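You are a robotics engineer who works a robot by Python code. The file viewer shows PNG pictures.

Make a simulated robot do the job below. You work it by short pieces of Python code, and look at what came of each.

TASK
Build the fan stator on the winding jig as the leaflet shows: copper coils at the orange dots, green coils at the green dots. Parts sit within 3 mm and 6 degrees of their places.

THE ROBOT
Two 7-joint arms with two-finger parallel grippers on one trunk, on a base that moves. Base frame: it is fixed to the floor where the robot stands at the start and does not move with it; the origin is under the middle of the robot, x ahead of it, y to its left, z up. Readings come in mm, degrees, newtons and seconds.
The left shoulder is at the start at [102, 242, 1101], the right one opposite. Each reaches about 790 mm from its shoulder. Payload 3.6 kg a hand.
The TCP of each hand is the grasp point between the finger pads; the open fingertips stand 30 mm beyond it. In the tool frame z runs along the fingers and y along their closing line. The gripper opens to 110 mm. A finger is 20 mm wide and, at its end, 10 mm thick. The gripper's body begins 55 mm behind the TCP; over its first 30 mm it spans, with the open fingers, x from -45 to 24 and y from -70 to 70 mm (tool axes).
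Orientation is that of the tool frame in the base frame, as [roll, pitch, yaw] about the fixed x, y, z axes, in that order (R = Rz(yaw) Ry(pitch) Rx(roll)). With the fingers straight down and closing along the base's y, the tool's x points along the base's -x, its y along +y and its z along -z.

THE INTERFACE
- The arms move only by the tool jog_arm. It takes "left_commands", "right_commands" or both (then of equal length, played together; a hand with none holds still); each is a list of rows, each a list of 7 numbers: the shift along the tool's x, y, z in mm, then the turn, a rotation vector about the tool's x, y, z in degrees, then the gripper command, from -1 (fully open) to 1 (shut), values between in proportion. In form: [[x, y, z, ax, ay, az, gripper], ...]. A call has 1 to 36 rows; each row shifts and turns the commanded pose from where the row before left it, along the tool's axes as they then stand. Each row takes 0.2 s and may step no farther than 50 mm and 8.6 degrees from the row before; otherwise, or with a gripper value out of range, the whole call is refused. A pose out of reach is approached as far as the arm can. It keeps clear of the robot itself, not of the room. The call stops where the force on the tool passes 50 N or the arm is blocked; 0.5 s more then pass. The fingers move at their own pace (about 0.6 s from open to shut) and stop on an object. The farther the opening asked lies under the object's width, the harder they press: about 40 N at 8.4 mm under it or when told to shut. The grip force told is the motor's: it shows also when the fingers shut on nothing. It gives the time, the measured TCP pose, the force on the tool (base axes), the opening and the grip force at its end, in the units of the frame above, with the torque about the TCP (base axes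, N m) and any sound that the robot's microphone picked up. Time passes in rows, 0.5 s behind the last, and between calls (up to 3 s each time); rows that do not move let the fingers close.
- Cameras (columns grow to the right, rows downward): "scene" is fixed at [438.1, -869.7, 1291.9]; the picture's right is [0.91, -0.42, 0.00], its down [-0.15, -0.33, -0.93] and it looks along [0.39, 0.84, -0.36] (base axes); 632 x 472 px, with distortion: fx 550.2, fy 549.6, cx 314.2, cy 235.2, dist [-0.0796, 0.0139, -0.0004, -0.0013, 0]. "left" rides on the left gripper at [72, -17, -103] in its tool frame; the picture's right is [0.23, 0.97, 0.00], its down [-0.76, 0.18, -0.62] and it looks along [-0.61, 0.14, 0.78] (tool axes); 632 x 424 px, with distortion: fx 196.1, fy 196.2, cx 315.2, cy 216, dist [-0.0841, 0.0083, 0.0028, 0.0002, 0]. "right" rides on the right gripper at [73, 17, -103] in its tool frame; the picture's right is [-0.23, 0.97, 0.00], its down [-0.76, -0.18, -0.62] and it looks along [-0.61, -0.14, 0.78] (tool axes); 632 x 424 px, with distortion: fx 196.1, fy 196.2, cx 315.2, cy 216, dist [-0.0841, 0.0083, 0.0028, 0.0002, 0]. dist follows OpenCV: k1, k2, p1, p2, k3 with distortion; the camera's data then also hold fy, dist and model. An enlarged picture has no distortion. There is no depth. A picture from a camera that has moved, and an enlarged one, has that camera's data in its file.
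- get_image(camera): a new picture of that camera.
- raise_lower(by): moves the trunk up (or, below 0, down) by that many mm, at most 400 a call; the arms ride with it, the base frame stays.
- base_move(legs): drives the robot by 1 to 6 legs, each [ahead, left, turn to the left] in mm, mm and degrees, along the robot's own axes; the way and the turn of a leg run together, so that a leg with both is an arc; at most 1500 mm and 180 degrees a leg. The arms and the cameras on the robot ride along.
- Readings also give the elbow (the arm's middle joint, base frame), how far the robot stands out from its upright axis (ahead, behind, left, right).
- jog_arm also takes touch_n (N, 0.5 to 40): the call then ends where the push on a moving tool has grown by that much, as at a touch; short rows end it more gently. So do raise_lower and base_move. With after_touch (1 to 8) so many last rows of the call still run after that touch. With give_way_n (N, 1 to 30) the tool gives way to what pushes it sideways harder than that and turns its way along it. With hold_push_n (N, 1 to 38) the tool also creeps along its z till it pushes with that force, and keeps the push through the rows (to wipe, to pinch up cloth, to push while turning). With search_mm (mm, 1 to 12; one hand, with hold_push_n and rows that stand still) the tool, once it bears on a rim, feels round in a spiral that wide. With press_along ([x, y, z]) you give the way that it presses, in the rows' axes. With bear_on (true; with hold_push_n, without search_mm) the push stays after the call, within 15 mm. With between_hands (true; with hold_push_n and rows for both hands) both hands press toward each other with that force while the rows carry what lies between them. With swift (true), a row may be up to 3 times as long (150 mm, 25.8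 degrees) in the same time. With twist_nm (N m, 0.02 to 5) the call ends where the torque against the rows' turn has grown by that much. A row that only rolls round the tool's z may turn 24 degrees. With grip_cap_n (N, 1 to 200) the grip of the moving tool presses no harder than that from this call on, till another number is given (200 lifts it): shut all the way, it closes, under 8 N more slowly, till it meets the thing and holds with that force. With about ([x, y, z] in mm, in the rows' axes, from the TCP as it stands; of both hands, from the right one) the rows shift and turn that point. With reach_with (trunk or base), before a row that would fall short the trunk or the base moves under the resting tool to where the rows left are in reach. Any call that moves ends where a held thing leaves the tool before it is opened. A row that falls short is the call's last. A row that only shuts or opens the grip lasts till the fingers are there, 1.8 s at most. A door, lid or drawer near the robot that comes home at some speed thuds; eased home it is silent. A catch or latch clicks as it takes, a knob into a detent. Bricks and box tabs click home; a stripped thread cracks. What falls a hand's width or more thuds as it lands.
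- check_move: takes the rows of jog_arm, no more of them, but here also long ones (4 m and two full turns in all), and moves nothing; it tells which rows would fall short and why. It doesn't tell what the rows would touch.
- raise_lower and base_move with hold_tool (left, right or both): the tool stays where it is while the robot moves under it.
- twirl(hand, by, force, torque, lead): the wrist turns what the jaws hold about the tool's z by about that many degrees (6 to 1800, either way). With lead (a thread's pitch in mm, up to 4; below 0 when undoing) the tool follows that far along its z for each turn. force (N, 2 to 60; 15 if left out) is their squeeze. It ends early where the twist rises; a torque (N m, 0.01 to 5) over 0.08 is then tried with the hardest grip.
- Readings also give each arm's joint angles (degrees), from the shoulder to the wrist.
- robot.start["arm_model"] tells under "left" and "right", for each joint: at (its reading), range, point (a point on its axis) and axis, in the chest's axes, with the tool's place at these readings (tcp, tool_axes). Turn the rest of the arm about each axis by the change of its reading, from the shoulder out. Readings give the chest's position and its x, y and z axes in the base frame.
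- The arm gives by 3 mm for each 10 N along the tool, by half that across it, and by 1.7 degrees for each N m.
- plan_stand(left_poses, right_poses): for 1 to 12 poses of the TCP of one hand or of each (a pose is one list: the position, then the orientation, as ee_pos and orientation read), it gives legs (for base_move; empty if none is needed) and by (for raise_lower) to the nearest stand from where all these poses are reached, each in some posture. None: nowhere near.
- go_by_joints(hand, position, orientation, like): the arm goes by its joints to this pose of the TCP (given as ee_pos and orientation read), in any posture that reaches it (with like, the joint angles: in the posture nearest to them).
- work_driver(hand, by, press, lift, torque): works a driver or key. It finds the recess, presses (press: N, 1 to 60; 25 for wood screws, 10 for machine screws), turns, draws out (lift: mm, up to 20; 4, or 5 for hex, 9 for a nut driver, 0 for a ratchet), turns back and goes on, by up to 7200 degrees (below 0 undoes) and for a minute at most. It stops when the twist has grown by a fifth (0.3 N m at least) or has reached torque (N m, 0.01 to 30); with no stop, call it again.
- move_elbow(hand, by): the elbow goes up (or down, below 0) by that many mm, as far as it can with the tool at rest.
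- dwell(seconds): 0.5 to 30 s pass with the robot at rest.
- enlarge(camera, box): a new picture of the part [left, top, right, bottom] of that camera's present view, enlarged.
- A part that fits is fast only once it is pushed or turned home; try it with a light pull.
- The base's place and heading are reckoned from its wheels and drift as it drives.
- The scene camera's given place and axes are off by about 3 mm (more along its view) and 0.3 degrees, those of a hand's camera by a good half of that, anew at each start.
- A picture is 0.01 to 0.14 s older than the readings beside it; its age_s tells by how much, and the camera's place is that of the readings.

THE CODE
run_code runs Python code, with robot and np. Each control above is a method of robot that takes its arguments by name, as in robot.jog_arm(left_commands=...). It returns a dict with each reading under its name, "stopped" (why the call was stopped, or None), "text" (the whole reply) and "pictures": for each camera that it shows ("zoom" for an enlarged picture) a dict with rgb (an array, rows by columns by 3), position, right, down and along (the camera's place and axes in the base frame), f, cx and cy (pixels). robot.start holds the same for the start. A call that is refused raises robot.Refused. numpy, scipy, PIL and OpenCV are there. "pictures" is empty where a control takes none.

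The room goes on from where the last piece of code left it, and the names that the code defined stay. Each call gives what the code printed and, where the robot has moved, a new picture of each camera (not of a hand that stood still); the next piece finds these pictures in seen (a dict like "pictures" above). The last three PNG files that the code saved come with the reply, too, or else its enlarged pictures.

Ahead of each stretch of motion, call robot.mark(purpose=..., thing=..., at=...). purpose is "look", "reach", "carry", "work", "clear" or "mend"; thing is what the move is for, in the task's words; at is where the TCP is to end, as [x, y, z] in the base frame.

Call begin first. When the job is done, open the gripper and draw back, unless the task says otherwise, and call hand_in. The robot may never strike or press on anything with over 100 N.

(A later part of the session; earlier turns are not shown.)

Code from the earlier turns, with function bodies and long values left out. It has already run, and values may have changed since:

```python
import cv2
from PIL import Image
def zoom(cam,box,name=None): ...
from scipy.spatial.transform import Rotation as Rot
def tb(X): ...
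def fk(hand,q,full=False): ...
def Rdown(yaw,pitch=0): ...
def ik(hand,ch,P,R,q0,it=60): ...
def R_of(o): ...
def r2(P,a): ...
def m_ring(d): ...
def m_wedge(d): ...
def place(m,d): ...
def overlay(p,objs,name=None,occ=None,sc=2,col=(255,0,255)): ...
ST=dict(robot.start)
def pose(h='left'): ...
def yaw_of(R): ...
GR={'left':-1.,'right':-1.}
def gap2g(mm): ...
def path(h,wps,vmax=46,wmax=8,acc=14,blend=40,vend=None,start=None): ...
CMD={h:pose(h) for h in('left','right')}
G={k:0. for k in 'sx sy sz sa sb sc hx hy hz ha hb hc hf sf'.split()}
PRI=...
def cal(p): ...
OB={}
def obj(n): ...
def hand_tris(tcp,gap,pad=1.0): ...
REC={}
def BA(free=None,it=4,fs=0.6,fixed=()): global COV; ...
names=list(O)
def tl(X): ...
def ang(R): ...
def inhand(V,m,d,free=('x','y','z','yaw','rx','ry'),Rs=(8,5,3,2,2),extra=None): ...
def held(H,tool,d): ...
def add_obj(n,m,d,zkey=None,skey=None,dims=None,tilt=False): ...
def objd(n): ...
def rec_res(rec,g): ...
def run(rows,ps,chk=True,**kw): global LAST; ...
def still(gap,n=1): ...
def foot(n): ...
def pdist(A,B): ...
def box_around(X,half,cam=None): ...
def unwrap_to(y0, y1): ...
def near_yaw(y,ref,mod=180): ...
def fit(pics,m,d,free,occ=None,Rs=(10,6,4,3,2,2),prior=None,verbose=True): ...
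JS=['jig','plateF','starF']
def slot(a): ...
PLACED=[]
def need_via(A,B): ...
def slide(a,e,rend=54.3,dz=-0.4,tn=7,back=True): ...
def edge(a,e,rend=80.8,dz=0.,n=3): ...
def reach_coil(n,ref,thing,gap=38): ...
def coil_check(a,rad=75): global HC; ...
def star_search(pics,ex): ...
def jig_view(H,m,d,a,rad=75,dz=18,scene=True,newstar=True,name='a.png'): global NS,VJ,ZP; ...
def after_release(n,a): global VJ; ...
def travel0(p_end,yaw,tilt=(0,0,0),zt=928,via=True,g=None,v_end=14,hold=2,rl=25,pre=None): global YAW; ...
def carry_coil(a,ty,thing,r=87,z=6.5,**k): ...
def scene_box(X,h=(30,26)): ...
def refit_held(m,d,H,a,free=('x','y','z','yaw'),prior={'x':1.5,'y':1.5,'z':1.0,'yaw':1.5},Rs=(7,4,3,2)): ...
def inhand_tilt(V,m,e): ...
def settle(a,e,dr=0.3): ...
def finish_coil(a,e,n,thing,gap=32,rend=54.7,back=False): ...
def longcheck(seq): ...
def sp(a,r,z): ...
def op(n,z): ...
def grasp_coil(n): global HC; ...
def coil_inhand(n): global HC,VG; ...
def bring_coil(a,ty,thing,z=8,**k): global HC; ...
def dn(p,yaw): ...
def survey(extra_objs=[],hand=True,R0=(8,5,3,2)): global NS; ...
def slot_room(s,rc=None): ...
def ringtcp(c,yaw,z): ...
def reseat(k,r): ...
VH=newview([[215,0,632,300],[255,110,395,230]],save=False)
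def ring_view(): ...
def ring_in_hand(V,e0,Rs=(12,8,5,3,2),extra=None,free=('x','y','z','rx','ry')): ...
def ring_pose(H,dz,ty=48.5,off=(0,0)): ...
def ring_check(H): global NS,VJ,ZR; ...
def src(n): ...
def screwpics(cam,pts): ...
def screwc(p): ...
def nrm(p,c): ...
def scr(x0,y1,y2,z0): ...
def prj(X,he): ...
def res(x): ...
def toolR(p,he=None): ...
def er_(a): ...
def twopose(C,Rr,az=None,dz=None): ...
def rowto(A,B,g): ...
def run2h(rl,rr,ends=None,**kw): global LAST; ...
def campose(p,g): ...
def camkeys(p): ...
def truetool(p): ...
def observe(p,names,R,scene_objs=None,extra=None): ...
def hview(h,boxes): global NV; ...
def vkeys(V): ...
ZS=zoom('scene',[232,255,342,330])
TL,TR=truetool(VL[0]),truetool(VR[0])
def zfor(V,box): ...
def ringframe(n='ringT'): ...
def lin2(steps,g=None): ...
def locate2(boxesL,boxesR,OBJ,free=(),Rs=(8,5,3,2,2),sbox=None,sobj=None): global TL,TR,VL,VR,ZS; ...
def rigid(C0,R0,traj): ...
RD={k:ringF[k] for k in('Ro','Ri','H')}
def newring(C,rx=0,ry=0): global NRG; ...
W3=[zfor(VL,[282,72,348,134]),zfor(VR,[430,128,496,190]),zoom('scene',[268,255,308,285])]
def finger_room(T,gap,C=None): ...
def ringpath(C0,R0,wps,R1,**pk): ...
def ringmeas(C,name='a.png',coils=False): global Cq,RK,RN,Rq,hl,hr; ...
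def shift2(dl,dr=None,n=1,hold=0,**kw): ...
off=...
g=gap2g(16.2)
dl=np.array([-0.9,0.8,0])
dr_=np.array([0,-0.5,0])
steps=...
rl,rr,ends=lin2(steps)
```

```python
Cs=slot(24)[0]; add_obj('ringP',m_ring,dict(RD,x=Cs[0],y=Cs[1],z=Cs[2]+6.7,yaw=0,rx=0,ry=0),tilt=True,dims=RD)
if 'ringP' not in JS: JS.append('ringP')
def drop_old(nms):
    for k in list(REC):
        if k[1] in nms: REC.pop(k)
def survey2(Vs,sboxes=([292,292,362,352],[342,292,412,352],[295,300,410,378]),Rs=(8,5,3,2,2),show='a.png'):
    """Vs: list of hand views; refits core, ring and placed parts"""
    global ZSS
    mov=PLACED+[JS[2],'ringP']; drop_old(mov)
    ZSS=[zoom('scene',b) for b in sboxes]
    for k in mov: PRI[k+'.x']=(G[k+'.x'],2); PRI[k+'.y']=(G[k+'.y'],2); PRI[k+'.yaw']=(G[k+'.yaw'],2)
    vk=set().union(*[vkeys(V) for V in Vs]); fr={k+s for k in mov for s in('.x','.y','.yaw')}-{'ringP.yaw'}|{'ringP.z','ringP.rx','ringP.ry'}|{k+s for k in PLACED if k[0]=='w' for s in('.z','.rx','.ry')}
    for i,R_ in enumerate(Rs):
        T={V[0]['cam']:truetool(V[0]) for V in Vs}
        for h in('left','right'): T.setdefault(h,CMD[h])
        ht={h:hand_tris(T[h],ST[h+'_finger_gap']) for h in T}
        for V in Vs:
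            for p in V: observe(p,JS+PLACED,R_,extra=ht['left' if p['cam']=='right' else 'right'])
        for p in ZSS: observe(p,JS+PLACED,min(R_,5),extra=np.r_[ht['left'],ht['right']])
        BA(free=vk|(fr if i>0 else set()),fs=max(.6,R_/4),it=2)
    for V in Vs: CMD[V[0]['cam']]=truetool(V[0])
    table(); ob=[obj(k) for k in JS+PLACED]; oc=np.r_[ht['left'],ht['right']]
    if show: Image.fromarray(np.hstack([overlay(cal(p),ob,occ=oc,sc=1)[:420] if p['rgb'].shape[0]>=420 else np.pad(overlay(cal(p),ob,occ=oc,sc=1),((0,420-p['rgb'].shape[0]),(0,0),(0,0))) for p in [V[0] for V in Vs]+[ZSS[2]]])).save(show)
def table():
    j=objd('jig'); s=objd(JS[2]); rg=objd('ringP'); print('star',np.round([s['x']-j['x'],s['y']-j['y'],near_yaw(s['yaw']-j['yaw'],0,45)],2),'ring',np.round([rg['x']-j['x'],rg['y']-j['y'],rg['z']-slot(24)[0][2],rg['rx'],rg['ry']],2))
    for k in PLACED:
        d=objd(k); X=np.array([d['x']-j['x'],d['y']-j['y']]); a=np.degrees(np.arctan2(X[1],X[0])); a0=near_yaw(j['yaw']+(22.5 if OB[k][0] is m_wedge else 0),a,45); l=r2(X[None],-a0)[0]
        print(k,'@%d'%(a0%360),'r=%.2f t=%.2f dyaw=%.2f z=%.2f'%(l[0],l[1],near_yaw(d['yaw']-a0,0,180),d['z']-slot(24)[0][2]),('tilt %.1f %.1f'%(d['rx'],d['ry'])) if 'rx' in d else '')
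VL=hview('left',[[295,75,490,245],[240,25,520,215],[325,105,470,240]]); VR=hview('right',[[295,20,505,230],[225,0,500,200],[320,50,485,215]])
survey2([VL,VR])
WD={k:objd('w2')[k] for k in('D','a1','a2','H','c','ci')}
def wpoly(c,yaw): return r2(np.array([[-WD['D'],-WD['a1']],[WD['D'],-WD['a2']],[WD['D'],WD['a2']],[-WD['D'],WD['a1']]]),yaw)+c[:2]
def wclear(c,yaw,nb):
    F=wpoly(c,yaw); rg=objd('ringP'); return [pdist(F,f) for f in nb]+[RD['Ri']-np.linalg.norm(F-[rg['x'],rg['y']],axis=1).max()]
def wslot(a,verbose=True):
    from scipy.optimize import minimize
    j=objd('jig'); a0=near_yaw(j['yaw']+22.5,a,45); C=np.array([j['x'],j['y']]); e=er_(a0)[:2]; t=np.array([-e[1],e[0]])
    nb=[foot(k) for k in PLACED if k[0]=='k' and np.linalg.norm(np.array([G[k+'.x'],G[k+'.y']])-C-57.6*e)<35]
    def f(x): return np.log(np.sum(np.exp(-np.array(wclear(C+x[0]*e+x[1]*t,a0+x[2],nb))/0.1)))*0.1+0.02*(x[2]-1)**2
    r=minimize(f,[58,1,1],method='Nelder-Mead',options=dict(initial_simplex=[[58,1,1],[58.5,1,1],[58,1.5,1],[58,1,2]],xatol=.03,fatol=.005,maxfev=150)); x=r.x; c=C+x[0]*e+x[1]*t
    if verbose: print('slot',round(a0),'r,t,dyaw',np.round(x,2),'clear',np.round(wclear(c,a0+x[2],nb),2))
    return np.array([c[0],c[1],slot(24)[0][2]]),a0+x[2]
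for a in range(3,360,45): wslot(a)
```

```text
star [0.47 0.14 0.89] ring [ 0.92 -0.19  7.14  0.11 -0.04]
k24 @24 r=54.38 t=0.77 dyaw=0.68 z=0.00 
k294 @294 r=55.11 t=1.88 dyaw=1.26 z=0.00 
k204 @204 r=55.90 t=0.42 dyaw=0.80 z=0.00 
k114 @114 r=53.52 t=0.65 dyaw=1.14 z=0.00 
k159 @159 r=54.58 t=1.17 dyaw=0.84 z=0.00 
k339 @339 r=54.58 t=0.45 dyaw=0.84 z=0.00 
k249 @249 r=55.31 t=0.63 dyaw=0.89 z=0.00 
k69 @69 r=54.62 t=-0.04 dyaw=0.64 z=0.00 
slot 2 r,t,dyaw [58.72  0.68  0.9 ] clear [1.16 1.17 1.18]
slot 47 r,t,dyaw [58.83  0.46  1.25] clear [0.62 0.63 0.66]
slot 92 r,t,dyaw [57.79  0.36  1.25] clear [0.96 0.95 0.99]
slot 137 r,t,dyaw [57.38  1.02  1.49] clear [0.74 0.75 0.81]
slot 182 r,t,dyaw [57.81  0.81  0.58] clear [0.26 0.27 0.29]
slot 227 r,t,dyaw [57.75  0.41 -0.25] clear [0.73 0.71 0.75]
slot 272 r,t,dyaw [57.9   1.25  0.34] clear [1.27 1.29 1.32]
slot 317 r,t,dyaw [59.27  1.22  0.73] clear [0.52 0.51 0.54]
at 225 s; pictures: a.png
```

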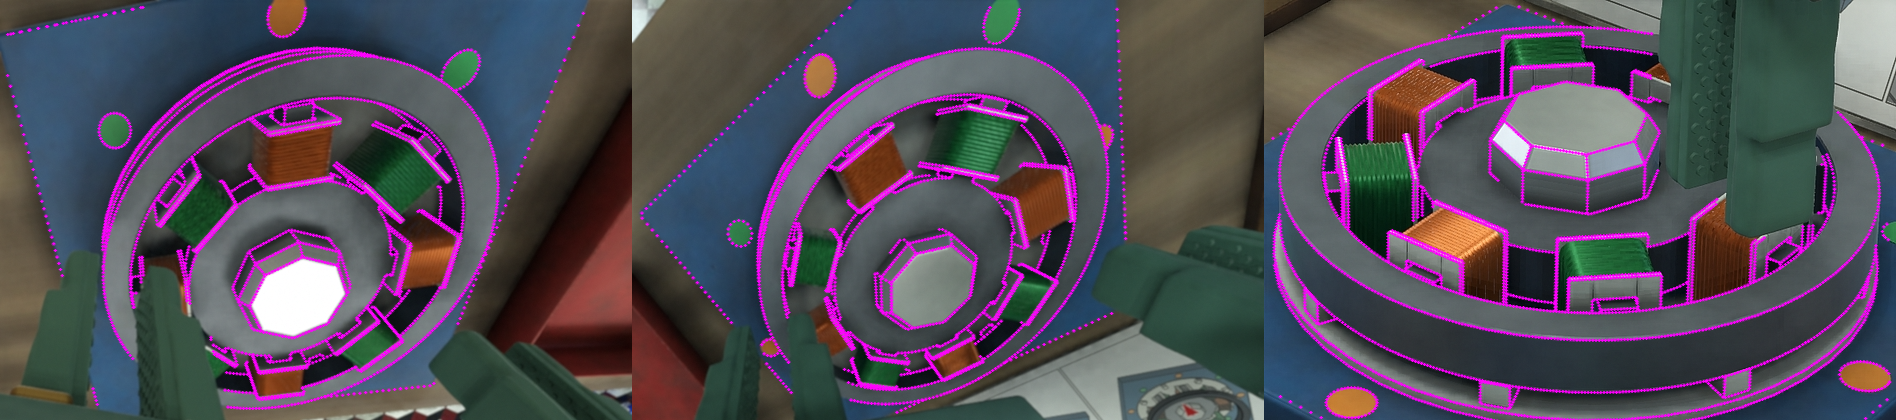

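```python
GZ=WD['H']-8+30   # TCP above the wedge's bottom
YW={'left':2.4,'right':182.2}
def wpath(h,pts,yaw,g=None,tilt=(0,0,0),v_end=14,**pk):
    """pts: waypoints [(p,blend)...], last is the end; yaw (unwrapped) is reached by the last but one"""
    P,R=CMD[h]; y0=near_yaw(yaw_of(R),YW[h],360); Q=[np.array(p,float) for p,_ in pts]
    s=np.cumsum([np.linalg.norm(b[:2]-a[:2]) for a,b in zip([P]+Q[:-1],Q[:-1])]); W=[]; yp=y0
    for i,(q,si) in enumerate(zip(Q[:-1],s)):
        y=y0+(yaw-y0)*si/s[-1]; w=dict(p=q,yaw=y,wind=unwrap_to(yp,y),r=pts[i][1]); yp=y
        if si<1: w=dict(p=q,r=pts[i][1],v=30)
        if i==len(Q)-2:
            w['tilt']=list(tilt)
            if g is not None: w['g']=g
        W.append(w)
    W.append(dict(p=Q[-1],v=v_end)); return path(h,W,**pk)
def wp0(n,dz): d=objd(n); return np.array([d['x'],d['y'],d['z']+dz])
g33=gap2g(34)
rL,pL=wpath('left',[((745,-10,940),130),(wp0('w6',113),22),(wp0('w6',GZ+20),0)],near_yaw(objd('w6')['yaw']+90,124),g=g33)
rR,pR=wpath('right',[((690,-230,938),130),(wp0('w1',110),22),(wp0('w1',GZ+20),0)],near_yaw(objd('w1')['yaw']+90,100),g=g33)
print(len(rL),len(rR))
lag=4; n=max(len(rL),len(rR)+lag)+2
def pad(rows,g0,lead,n): return [[0,0,0,0,0,0,g0]]*lead+rows+[[0,0,0,0,0,0,rows[-1][6]]]*(n-lead-len(rows))
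RL,RR=pad(rL,GR['left'],0,n),pad(rR,GR['right'],lag,n)
print(robot.check_move(left_commands=RL+[[0,0,20,0,0,0,g33]],right_commands=RR+[[0,0,20,0,0,0,g33]])['text'])
chest=(np.array(ST['chest position']),np.array(ST['chest axes']).T)
def armpts(h,q):
    p,r,pts,axs=fk(h,q,True); return np.array([chest[1]@x+chest[0] for x in (pts[1],pts[3],pts[5],p)])
def segd(A,B):
    t=np.linspace(0,1,15)[:,None]; a=np.concatenate([A[i]+(A[i+1]-A[i])*t for i in range(3)]); b=np.concatenate([B[i]+(B[i+1]-B[i])*t for i in range(3)]); return np.linalg.norm(a[:,None]-b[None],axis=2).min()
ql,qr=ST['left_joint angles'],ST['right_joint angles']
for i in range(0,n,2):
    a=pL[min(i,len(pL)-1)]; b=pR[min(max(i-lag,0),len(pR)-1)]
    ql,e1,_,_=ik('left',chest,*a,ql,it=14); qr,e2,_,_=ik('right',chest,*b,qr,it=14); A,B=armpts('left',ql),armpts('right',qr)
    print(i,np.round(a[0]),np.round(b[0]),'elb',np.round(A[1]),np.round(B[1]),'dist',round(segd(A,B)),round(e1),round(e2))
```

```text
20 15
right hand would fall short: row 15, 16, 17 (row 15: joint 2 at its end (1 is at the shoulder); short by 13.0 mm and 2.0 degrees; no clear posture reaches the last pose from here; it does with the base 0.0 mm ahead and 100.0 to the left; it does with the tool turned by [25.0, -17.0, 0.0] degrees about the base axes; with reach_with the robot looks for a place from which the rows are in reach)
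0 [ 793. -163.  931.] [ 795. -315.  929.] elb [ 671.   94. 1061.] [ 675. -569. 1189.] dist 152 0 0
2 [ 780. -122.  933.] [ 795. -315.  929.] elb [ 666.  141. 1079.] [ 675. -569. 1189.] dist 193 0 0
4 [762. -62. 937.] [ 795. -315.  929.] elb [ 645.  201. 1099.] [ 675. -569. 1190.] dist 255 0 0
6 [754.  -1. 939.] [ 751. -279.  933.] elb [ 613.  251. 1115.] [ 682. -553. 1188.] dist 278 0 0
8 [756.  60. 939.] [ 694. -218.  936.] elb [ 577.  288. 1129.] [ 697. -503. 1180.] dist 285 0 0
10 [764. 122. 939.] [ 650. -146.  937.] elb [ 545.  311. 1139.] [ 703. -427. 1170.] dist 292 0 0
12 [773. 185. 939.] [612. -69. 936.] elb [ 521.  326. 1147.] [ 689. -346. 1164.] dist 259 0 0
14 [782. 247. 938.] [577.   4. 935.] elb [ 506.  333. 1152.] [ 664. -289. 1155.] dist 225 0 28
16 [789. 297. 938.] [555.  48. 927.] elb [ 503.  334. 1153.] [ 661. -289. 1136.] dist 262 0 101
18 [791. 311. 914.] [554.  50. 907.] elb [ 505.  332. 1145.] [ 656. -289. 1115.] dist 269 0 104
20 [791. 311. 907.] [554.  50. 907.] elb [ 506.  331. 1142.] [ 655. -289. 1111.] dist 268 0 104
at 225 s; pictures: scene
```

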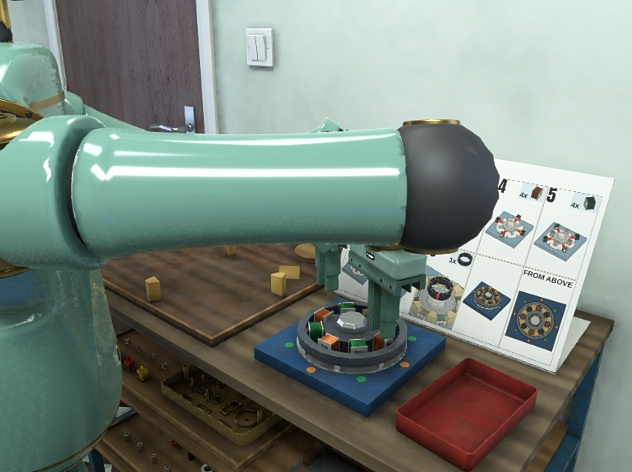

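```python
YAW=2.4
for n,y in(('w8',120),('w7',126),('w6',124),('w5',149),('w5',-31),('w4',88),('collar',114)):
    print(n,y,longcheck([((700,100,950),y/2),(wp0(n,125),y),(wp0(n,GZ if n[0]=='w' else 39),y)])[:230])
for a,y in((3,93),(3,-87),(318,48),(318,228),(273,183),(273,3),(48,138),(48,-42),(228,138),(93,183),(93,3),(138,48)):
    c=wslot(a,False)[0]; print(a,y,longcheck([((740,0,957),y),(c+[0,0,115],y),(c+[0,0,GZ],y)])[:200])
```

```text
w8 120 every row is in reach
w7 126 every row is in reach
w6 124 every row is in reach
w5 149 every row is in reach
w5 -31 every row is in reach
w4 88 every row is in reach
collar 114 every row is in reach
3 93 left hand would fall short: row 4 (row 4: the arm would meet the other arm; short by 27.0 mm and 0.0 degrees; another posture of the arm reaches the last pose; with reach_with the robot looks for a pl
3 -87 left hand would fall short: row 4 (row 4: the arm would meet the other arm; short by 23.0 mm and 0.0 degrees; another posture of the arm reaches the last pose; with reach_with the robot looks for a pl
318 48 left hand would fall short: row 2, 3 (row 2: the arm would meet the other arm; short by 50.0 mm and 0.0 degrees; the last pose is in reach with the trunk moved by -200.0 mm; with reach_with the robot 
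318 228 left hand would fall short: row 5, 6 (row 5: the arm would meet the other arm; short by 88.0 mm and 0.0 degrees; the last pose is in reach with the trunk moved by -200.0 mm; with reach_with the robot 
273 183 left hand would fall short: row 5, 6 (row 5: the arm would meet the other arm; short by 81.0 mm and 0.0 degrees; the last pose is in reach with the trunk moved by -200.0 mm; with reach_with the robot 
273 3 left hand would fall short: row 2, 3 (row 2: the arm would meet the other arm; short by 80.0 mm and 0.0 degrees; the last pose is in reach with the trunk moved by -200.0 mm; with reach_with the robot 
48 138 every row is in reach
48 -42 every row is in reach
228 138 left hand would fall short: row 4, 5 (row 4: the arm would meet the other arm; short by 39.0 mm and 0.0 degrees; the last pose is in reach with the trunk moved by -150.0 mm; with reach_with the robot 
93 183 every row is in reach
93 3 every row is in reach
138 48 every row is in reach
at 225 s; pictures: scene
```

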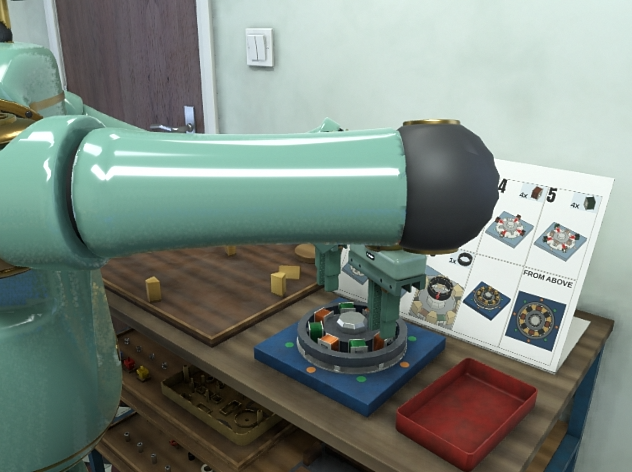

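```python
rL,pL=wpath('left',[(wp0('w2',112),20),(wp0('w2',GZ+20),0)],near_yaw(objd('w2')['yaw']-90,119),g=g33)
rR,pR=path('right',[dict(p=[655,-525,942],yaw=158,r=140),dict(p=[565,-545,700],yaw=150.6,g=-1.0)])
n=max(len(rL)+2,len(rR))+2; RL,RR=pad(rL,GR['left'],2,n),pad(rR,GR['right'],0,n)
t=robot.check_move(left_commands=RL,right_commands=RR)['text']; print(n,t); assert 'fall short' not in t
for P,R in pR[4::2]: print(np.round(tb(P[:2])[0]),round(P[2]),end=' | ')
robot.mark(purpose='reach',thing='wedge',at=[float(x) for x in wp0('w2',GZ)])
r=run2h(RL,RR,{'left':pL[-1],'right':pR[-1]}); YW['left']=YAW=119
def whover(n,box2=[130,10,500,255]):
    global VH
    d=objd(n); VH=hview('left',[box_around([d['x'],d['y'],d['z']+22],(50,40)),box2,[10,10,620,270]])
    near=[k for k in names if k!='jig' and np.hypot(objd(k)['x']-d['x'],objd(k)['y']-d['y'])<240]
    if np.hypot(d['x']-798,d['y']+246)<260: fixed=JS+PLACED
    else: fixed=[]
    for R_ in (16,10,6):
        for p in VH: observe(p,near+fixed,R_ if p is VH[0] else R_*0.6)
        BA(free=vkeys(VH),fs=R_/4,it=2)
    for R_ in (4,2):
        for p in VH: observe(p,near+fixed,R_)
        BA(free=vkeys(VH)|{k+s for k in near for s in('.x','.y','.yaw')},it=2)
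    P,R=truetool(VH[0]); d=objd(n); print('  tool',P,ang(R),'vs cmd',P-CMD['left'][0],'read-true',pose()[0]-P,n,np.round([d['x'],d['y'],d['z'],d['yaw']],2),'rel',R.T@(np.array([d['x'],d['y'],d['z']])-P)); CMD['left']=(P,R)
    overlay(cal(VH[0]),[obj(k) for k in near],'a.png',sc=1)
whover('w2')
```

```text
23 every row is in reach
[ 452. -707.] 934 | [ 376. -738.] 898 | [ 329. -742.] 821 | [ 302. -736.] 747 | [ 287. -732.] 707 | t=229.7 pos=[773.1 -23.9 911. ] ori=[179.9, -0.3, 119.1] err=[2.92 1.73 4.19] eang=[ 0.31  0.06 -0.11] F=[-1.1, 0.4, 0.1] T=[0.02, -0.04, -0.02] gap=34.2 gf=0.0 q=[74.9, 40.1, -76.1, 108.1, 110.9, -115.5, 42.4] stop=None
t=229.7 pos=[ 568.1 -547.   705.9] ori=[-179.7, 0.1, 150.8] err=[ 3.1 -2.   5.9] eang=[-0.31  0.06  0.2 ] F=[-0.4, -0.2, 0.7] T=[-0.01, 0.01, 0.02] gap=107.9 gf=0.0 q=[69.7, 70.4, -125.1, 118.4, -155.1, 54.2, -91.8] stop=None
  tool [770.31 -23.77 908.42] [  0.14  -0.16 119.52] vs cmd [0.13 1.85 1.6 ] read-true [ 2.79 -0.13  2.58] w2 [ 770.2   -25.64  824.57 -150.81] rel [-1.63 -1.33 83.84]
at 230 s; pictures: scene, right, left, a.png
```

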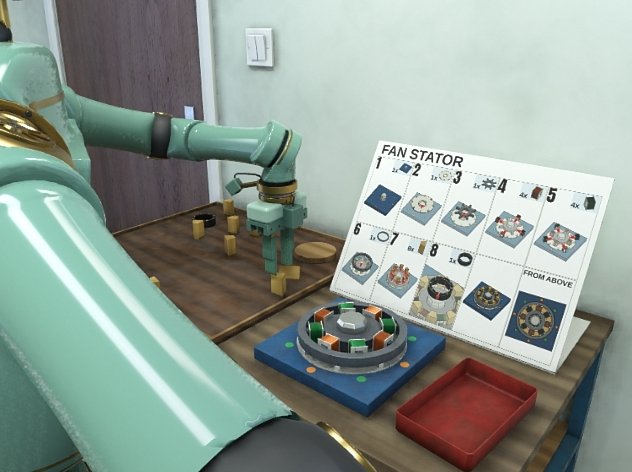

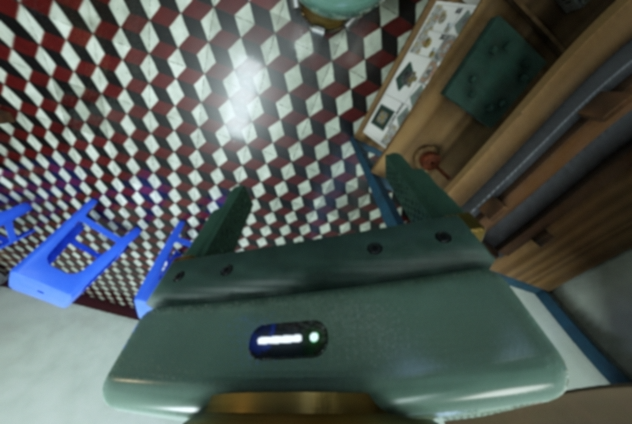

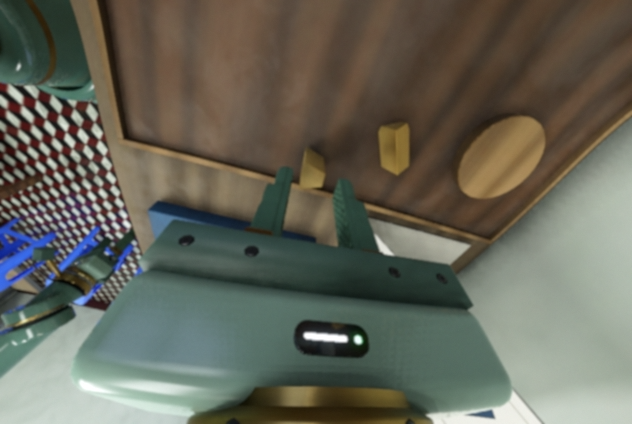

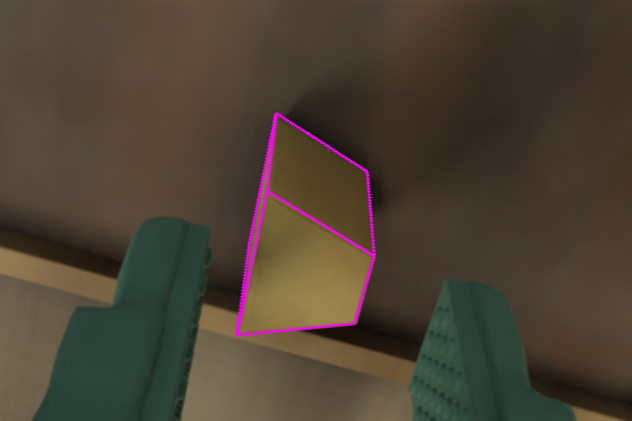

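```python
W3p=[cal(p) for p in W3[:2]]+[cal(zfor(VH,[360,112,430,184])),cal(zoom('scene',[272,258,308,286]))]
sl=np.degrees(np.arctan2(WD['a2']-WD['a1'],2*WD['D'])); hz0=(WD['a1']+WD['a2'])/2*np.cos(np.radians(sl)); print(sl,hz0)
occ3=[None,None,None,np.r_[place(*obj('w2'))[1],hand_tris(CMD['left'],34)]]
best=[]
for rx,yw in((90,57),(-90,-123)):
    e=fit(W3p,m_wedge,dict(WD,x=801,y=49,z=824.57+hz0,rx=rx,ry=-sl,yaw=yw),['x','y','yaw'],occ=occ3,Rs=(30,20,12,6,3,2)); best.append(e)
w3F=min(best,key=lambda e:e['_e']); w3F2=fit(W3p,m_wedge,w3F,['x','y','z','yaw','rx','ry'],occ=occ3,Rs=(4,2,2))
ims=[overlay(p,[(m_wedge,w3F)],sc=1) for p in W3p]
Image.fromarray(np.hstack([cv2.resize(i,None,fx=400/i.shape[0],fy=400/i.shape[0])[:400] for i in ims])).save('a.png')
```

```text
19.66144358616507 9.256413406865892
{'x': 797.29, 'y': 44.5, 'yaw': 56.98, '_n': 289, '_e': 0.4}
{'x': 800.52, 'y': 49.42, 'yaw': -122.71, '_n': 593, '_e': 0.56}
{'x': 797.2, 'y': 44.27, 'z': 833.94, 'yaw': 57.22, 'rx': 90.29, 'ry': -22.05, '_n': 327, '_e': 0.14}
at 230 s; pictures: none, as the robot has not moved
```

View /tmp/a.png

```text
The path /tmp/a.png does not exist. Please provide a valid path.
```

```python
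rowsI=[]
for e in best:
    ims=[overlay(p,[(m_wedge,e)],sc=1) for p in W3p]
    rowsI.append(np.hstack([cv2.resize(i,None,fx=400/i.shape[0],fy=400/i.shape[0])[:400] for i in ims]))
Image.fromarray(np.vstack(rowsI)).save('w3.png')
```

```text
at 230 s; pictures: none, as the robot has not moved
```

```python
im=np.vstack(rowsI); print(im.shape); Image.fromarray(im).resize((1800,int(im.shape[0]*1800/im.shape[1]))).save('a.png')
```

```text
(800, 2336, 3)
at 230 s; pictures: a.png
```

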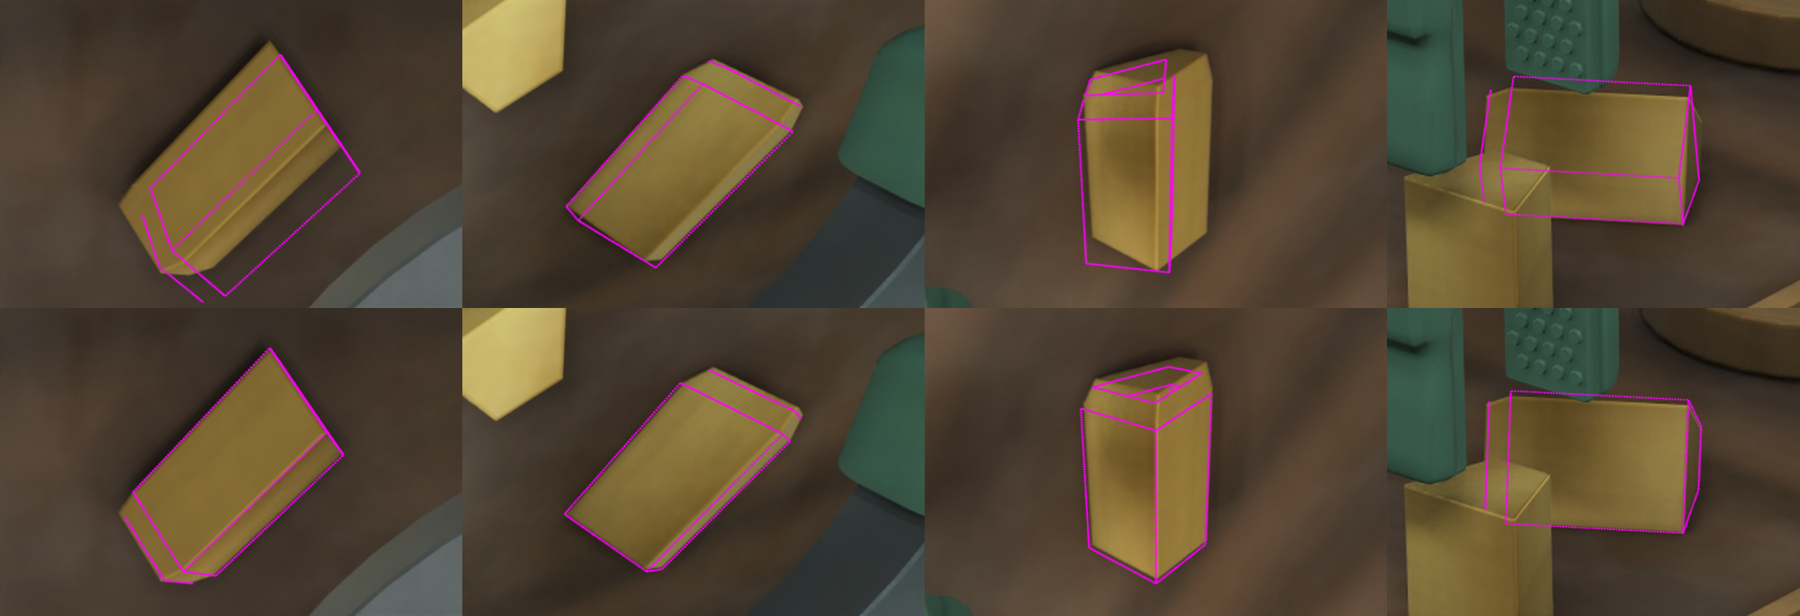

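```python
e=fit(W3p,m_wedge,best[1],['x','y','z','yaw','rx','ry'],occ=occ3,Rs=(14,10,6,4,2,2))
e2=fit(W3p,m_wedge,e,['x','y','z','yaw','rx','ry','a1','a2','D'],occ=occ3,Rs=(8,6,4,2,2))
rowsI=[]
for q in (e,e2):
    ims=[overlay(p,[(m_wedge,q)],sc=1) for p in W3p]
    rowsI.append(np.hstack([cv2.resize(i,None,fx=400/i.shape[0],fy=400/i.shape[0])[:400] for i in ims]))
im=np.vstack(rowsI); Image.fromarray(im).resize((1900,int(im.shape[0]*1900/im.shape[1]))).save('a.png')
```

```text
{'x': 800.51, 'y': 49.53, 'z': 833.32, 'yaw': -122.56, 'rx': -90.67, 'ry': -18.67, '_n': 603, '_e': 0.32}
{'x': 800.58, 'y': 49.54, 'z': 833.59, 'yaw': -122.66, 'rx': -90.28, 'ry': -19.23, 'a1': 6.2, 'a2': 12.56, 'D': 9.5, '_n': 785, '_e': 0.28}
at 230 s; pictures: a.png
```

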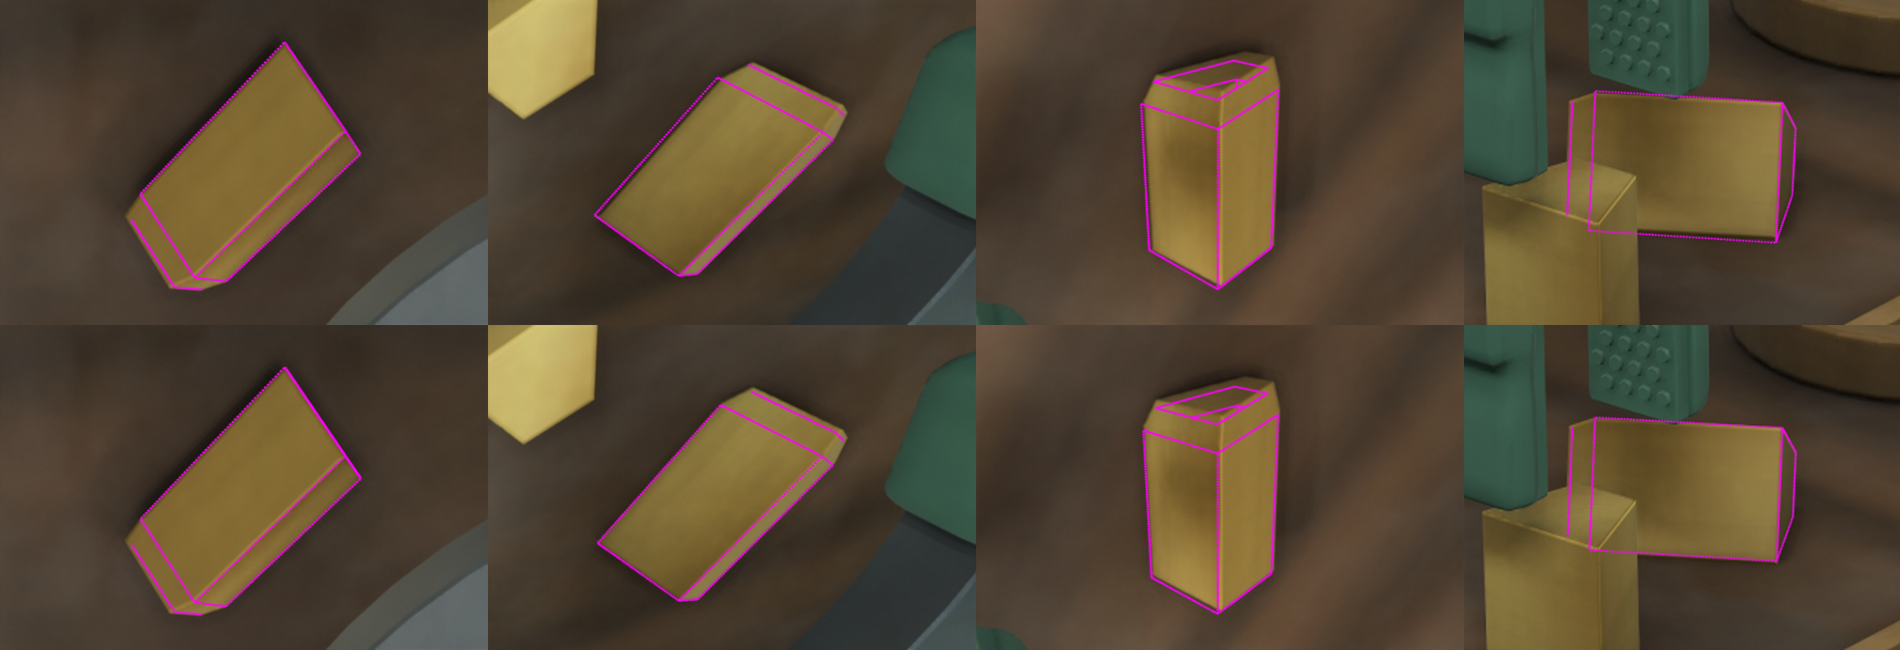

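```python
e3=fit(W3p,m_wedge,dict(e2,x=e2['x']-0.8,y=e2['y']+0.5,H=41.2,c=5.5),['x','y','z','yaw','rx','ry','a1','a2','D','H','c','ci'],occ=occ3,Rs=(8,6,4,2,2))
w3F=e3; ims=[overlay(p,[(m_wedge,e3)],sc=1) for p in W3p]
im=np.hstack([cv2.resize(i,None,fx=400/i.shape[0],fy=400/i.shape[0])[:400] for i in ims]); Image.fromarray(im).resize((1900,int(im.shape[0]*1900/im.shape[1]))).save('b.png')
def wgrasp(n,dz=None,w=19):
    global HW,EW,VG
    dz=GZ if dz is None else dz; d=objd(n); P,R=CMD['left']; tgt=np.array([d['x'],d['y'],d['z']+dz]); D=tgt-P
    rows=[]; g=GR['left']
    for fxy,fz in((.45,.12),(.45,.26),(.1,.28),(0,.22),(0,.12)): rows.append([*(R.T@[D[0]*fxy,D[1]*fxy,D[2]*fz]),0,0,0,g])
    rows+=still(w+7)+still(w-2)+still(max(0,w-12),2)
    run(rows,[(tgt,R)],chk=False); names.remove(n)
    VG=hview('left',[[275,115,365,205],[130,10,500,255]])
    HW,EW=inhand(VG[:1],OB[n][0],dict(d,**dict(zip('xyz',truetool(VG[0])[0]-[0,0,dz]))),free=('x','y','z','yaw'),Rs=(12,8,5,3,2,2))
    overlay(cal(VG[0]),[(OB[n][0],EW)],'a.png',occ=hand_tris(truetool(VG[0]),ST['left_finger_gap'],0),sc=1)
wgrasp('w2')
```

```text
{'x': 799.81, 'y': 50.04, 'z': 833.59, 'yaw': -122.66, 'rx': -90.26, 'ry': -19.23, 'a1': 6.19, 'a2': 12.56, 'D': 9.5, 'H': 41.17, 'c': 4.87, 'ci': 2.21, '_n': 877, '_e': 0.27}
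t=232.7 pos=[772.  -26.7 888.7] ori=[179.9, -0.3, 119.1] err=[ 1.8  -1.06  1.89] eang=[ 0.17  0.22 -0.42] F=[0.1, -0.3, 1.9] T=[-0.06, -0.02, -0.01] gap=17.9 gf=35.1 q=[72.2, 39.2, -76.3, 106.9, 107.0, -113.4, 40.9] stop=None
{'x': 769.07, 'y': -25.88, 'z': 826.8, 'yaw': -150.5, '_n': 111, '_e': 0.21}
  in hand [ 2.05  0.41 60.51] rot [ 0.3  -0.4  90.19]
at 233 s; pictures: scene, left, b.png, a.png
```

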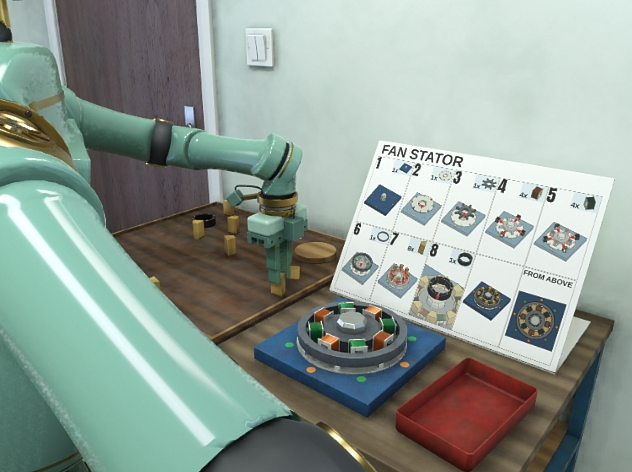

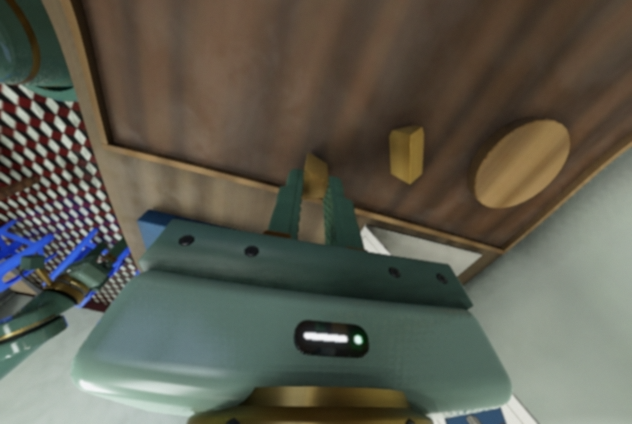

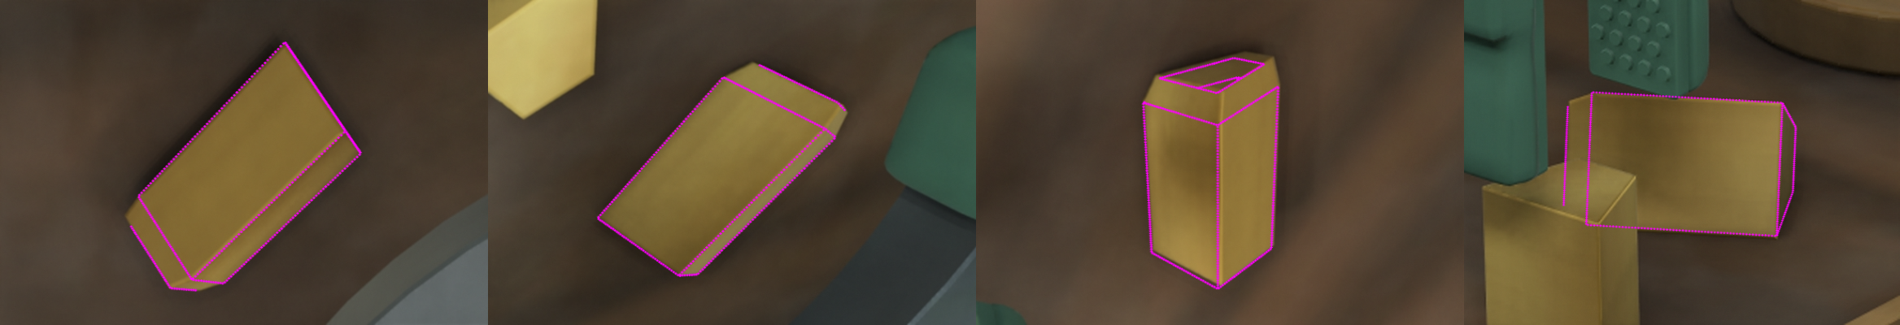

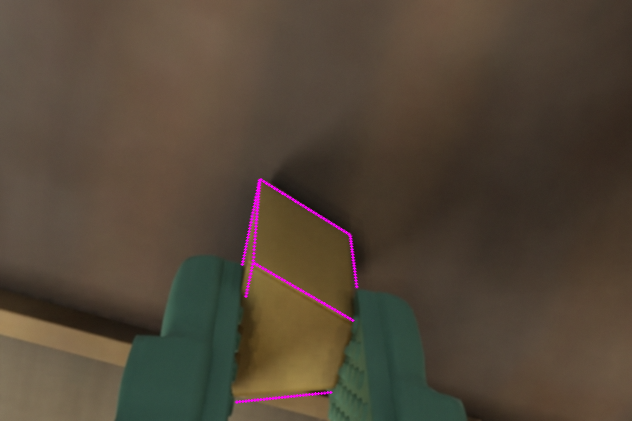

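```python
zs=zoom('scene',scene_box([770,-26,848],(18,20))); T=truetool(VG[0]); oc=hand_tris(T,17.9)
e=fit([cal(zs),cal(VG[0]),cal(VH[0])],m_wedge,dict(objd('w2')),['x','y','yaw'],occ=[oc,oc,None],Rs=(8,5,3,2))
pics=[cal(zs),cal(VH[0])]+[cal(p) for p in (zfor(VG,[285,135,355,205]),)]
e=fit(pics[:2],m_wedge,dict(objd('w2')),['x','y','yaw','a1','a2','D','H'],occ=[oc,None],Rs=(8,5,3,2))
e2=fit(pics[2:],m_wedge,dict(e),['x','y','z','yaw'],occ=oc,Rs=(12,8,5,3,2)); print(T[1].T@(np.array([e2['x'],e2['y'],e2['z']])-T[0]), T[0], CMD['left'][0])
ims=[overlay(p,[(m_wedge,q)],sc=1,occ=o) for p,q,o in zip(pics,(e,e,e2),(oc,None,oc))]
Image.fromarray(np.hstack([cv2.resize(i,None,fx=420/i.shape[0],fy=420/i.shape[0])[:420] for i in ims])).save('a.png')
Image.fromarray(np.hstack([cv2.resize(np.clip(np.asarray(p['rgb'])*1.5,0,255).astype(np.uint8),None,fx=420/p['rgb'].shape[0],fy=420/p['rgb'].shape[0])[:420] for p in pics])).save('b.png')
```

```text
{'x': 769.49, 'y': -25.57, 'yaw': -147.45, '_n': 344, '_e': 0.45}
{'x': 769.85, 'y': -25.16, 'yaw': -148.69, 'a1': 5.7, 'a2': 12.99, 'D': 9.84, 'H': 40.04, '_n': 333, '_e': 0.44}
{'x': 768.97, 'y': -25.07, 'z': 828.01, 'yaw': -150.01, '_n': 140, '_e': 0.3}
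[ 2.8   0.74 59.31] [769.49 -28.35 887.29] [770.2  -25.64 886.81]
at 233 s; pictures: a.png, b.png
```

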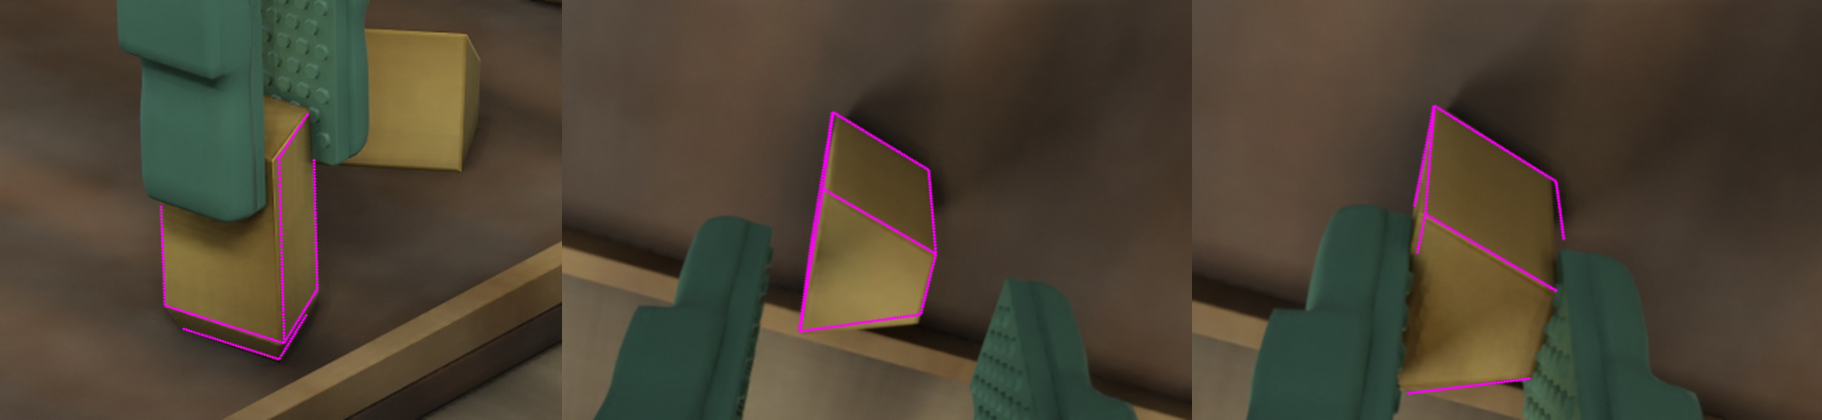

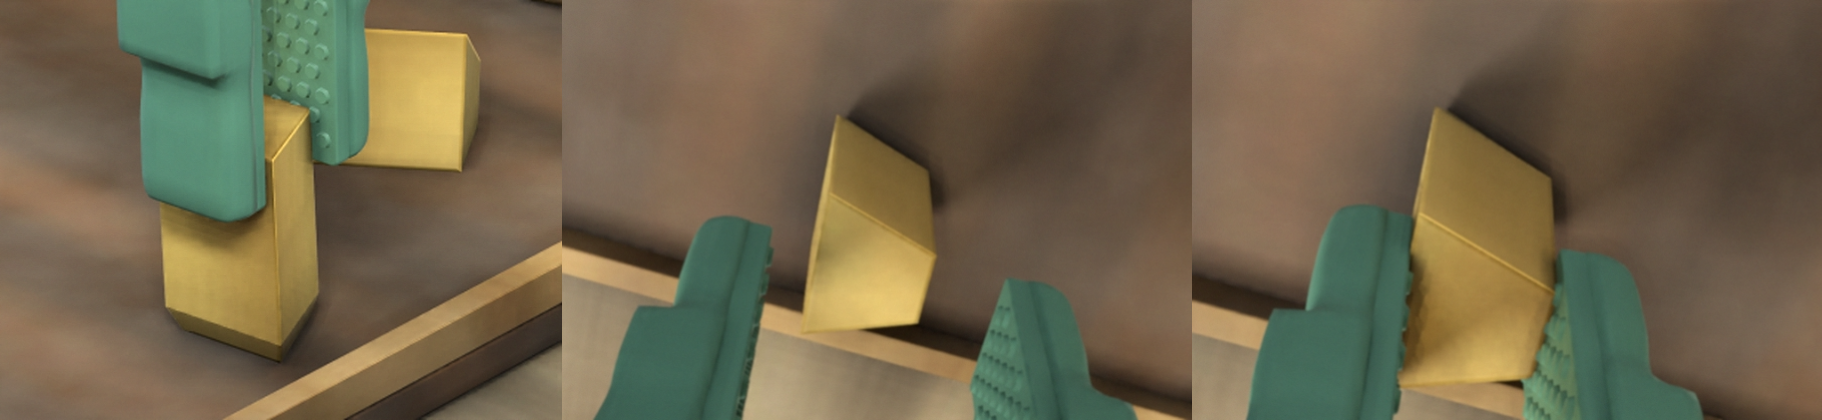

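```python
WA=dict(WD,a1=6.25,a2=12.7,D=9.45,H=40.2)
for k in ['w1','w2','w4','w5','w6','w7','w8']: OB[k]=(m_wedge,dict(WA),OB[k][2][:4]+['wa.s']+OB[k][2][5:])
G['wa.s']=0.
def whand(n):
    """wedge still stands on the tray: its height is known"""
    global HW,EW
    T=truetool(VG[0]); d=objd(n); oc=hand_tris(T,ST['left_finger_gap']); zt=(T[0][2]+CMD['left'][0][2])/2
    EW=fit([cal(VG[0])],m_wedge,dict(d,x=T[0][0],y=T[0][1],z=d['z']+T[0][2]-zt,yaw=near_yaw(yaw_of(T[1])+90,d['yaw'],180)),['x','y','yaw'],occ=oc,Rs=(16,10,6,3,2,2))
    HW=(T[1].T@(np.array([EW['x'],EW['y'],EW['z']])-T[0]),T[1].T@R_of([0,0,EW['yaw']])); print('  in hand',HW[0],np.degrees(Rot.from_matrix(Rdown(0)@HW[1]).as_euler('xyz')))
    overlay(cal(VG[0]),[(m_wedge,EW)],'a.png',occ=hand_tris(T,ST['left_finger_gap'],0),sc=1)
whand('w2')
def wtarget(a):
    c,y=wslot(a); return c,y
def wcarry(a,yref,via=None,zt=958,hover=38):
    global WT,YAW
    WT=wtarget(a); c,y=WT; ty=near_yaw(y+90,yref,180); P,R=CMD['left']; off=Rdown(ty)@HW[0]
    robot.mark(purpose='carry',thing='wedge',at=[float(x) for x in c-off])
    end=c+[0,0,hover]-off; pts=[((P[0],P[1],zt),30)]+([((*via,zt),130)] if via else [])+[((end[0],end[1],zt+2),14),(end,0)]
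    rows,ps=wpath('left',pts,ty,v_end=10); run(rows+[[0,0,0,0,0,0,GR['left']]]*2,ps); YW['left']=YAW=ty
    wmeas()
NWH=0
def wmeas(show=True):
    global VJ,WH,NWH,ZS,HW
    VJ=hview('left',[[265,110,375,215],[120,0,560,262],[225,55,425,240]]); gap=ST['left_finger_gap']
    for R_ in (12,7,4):
        ex=place(m_wedge,held(HW,truetool(VJ[0]),WA))[1]
        for p in (VJ[1:2] if R_>8 else VJ[1:]): observe(p,JS+PLACED,R_,extra=ex)
        BA(free=vkeys(VJ),fs=max(.6,R_/4),it=2)
    T=truetool(VJ[0]); e=held(HW,T,WA); NWH+=1; WH='wh%d'%NWH; add_obj(WH,m_wedge,e,dims=dict(WA),tilt=True)
    for k,s in(('x',2),('y',2),('z',.7),('yaw',1),('rx',.7),('ry',.7)): PRI[WH+'.'+k]=(e[k],s)
    ZS=zoom('scene',scene_box([e['x'],e['y'],e['z']+12],(30,26))); ZS['gap']=gap
    for R_ in (8,5,3,2,2):
        ZS['tcp']=truetool(VJ[0])
        for p in VJ: observe(p,JS+PLACED+[WH],R_ if p is VJ[0] else min(R_,3))
        observe(ZS,[WH],R_,scene_objs=JS+PLACED)
        BA(free=vkeys(VJ)|{WH+'.'+k for k in('x','y','z','yaw','rx','ry')},fs=max(.6,R_/4),it=2)
    T=truetool(VJ[0]); e=objd(WH); X=np.array([e['x'],e['y'],e['z']]); c,y=WT; D=X-c; l=r2(D[None,:2],-y)[0]; n=r2(R_of([e['rx'],e['ry'],e['yaw']])[None,:2,2],-y)[0]
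    print('  tool',T[0],ang(T[1]),'vs cmd',T[0]-CMD['left'][0]); CMD['left']=T
    HW=(T[1].T@(X-T[0]),T[1].T@R_of([e['rx'],e['ry'],e['yaw']]))
    print('  wedge-target xyz',D,'r,t',l,'dyaw %.2f'%near_yaw(e['yaw']-y,0,360),'lean r,t',np.degrees(n),'| in hand',HW[0],'res',[round(float(np.median(np.abs(rec_res(r,G)))),2) for r in REC.values() if r[1]==WH])
    if show:
        ob=[obj(k) for k in JS+PLACED+[WH]]; oc=hand_tris(T,gap,0); ims=[overlay(cal(p),ob,occ=oc,sc=1) for p in (VJ[0],VJ[2],ZS)]
        Image.fromarray(np.hstack([cv2.resize(i,None,fx=500/i.shape[0],fy=500/i.shape[0])[:500] for i in ims])).save('a.png')
    return D
wcarry(183,93)
```

```text
{'x': 769.35, 'y': -26.3, 'yaw': -150.33, '_n': 118, '_e': 0.33}
  in hand [ 1.53  0.45 62.49] [ 0.3  -0.4  90.36]
slot 182 r,t,dyaw [57.81  0.81  0.58] clear [0.26 0.27 0.29]
t=235.4 pos=[ 739.6 -250.   945.7] ori=[-179.7, -0.4, 91.9] err=[-0.11  0.11  2.25] eang=[ 0.39  0.31 -0.55] F=[0.2, 0.3, 0.3] T=[-0.01, 0.04, -0.03] gap=17.9 gf=35.1 q=[82.1, 2.7, -80.9, 90.8, 116.1, -122.2, 39.5] stop=None
  tool [ 737.61 -251.34  942.24] [ 0.24 -0.13 91.94] vs cmd [-2.1  -1.23 -1.21]
  wedge-target xyz [-1.79 -0.67 37.56] r,t [1.82 0.59] dyaw -0.02 lean r,t [1.3  0.48] | in hand [ 1.83  0.62 61.74] res [0.72, 0.44, 0.44, 0.26]
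at 235 s; pictures: scene, left
```

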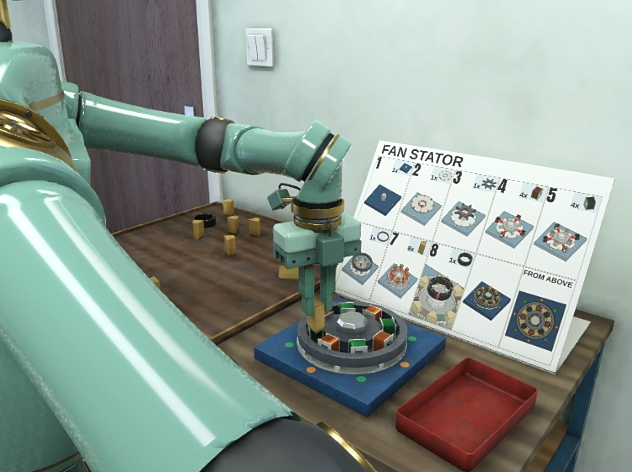

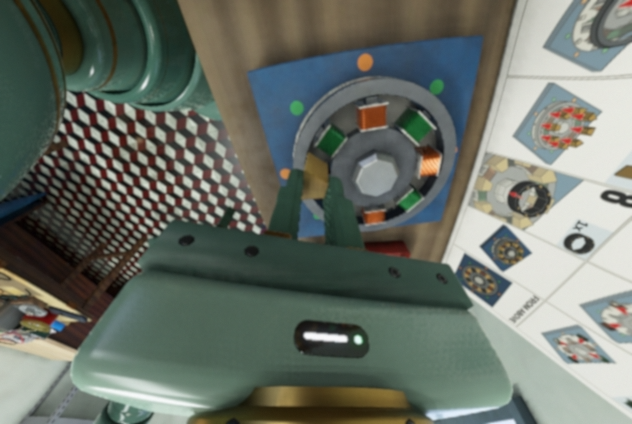

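```python
def montage(ims,name='a.png',H=500,W=1900):
    im=np.hstack([cv2.resize(np.asarray(i).astype(np.uint8),(int(i.shape[1]*H/i.shape[0]),H),interpolation=cv2.INTER_AREA if H<i.shape[0] else cv2.INTER_CUBIC) for i in ims])
    if im.shape[1]>W: im=cv2.resize(im,(W,int(H*W/im.shape[1])),interpolation=cv2.INTER_AREA)
    Image.fromarray(im).save(name)
def wshow():
    ob=[obj(k) for k in JS+PLACED+[WH]]; oc=hand_tris(CMD['left'],ST['left_finger_gap'],0); montage([overlay(cal(p),ob,occ=oc,sc=2) for p in (VJ[0],ZS)],H=680)
wshow()
```

```text
at 235 s; pictures: a.png
```

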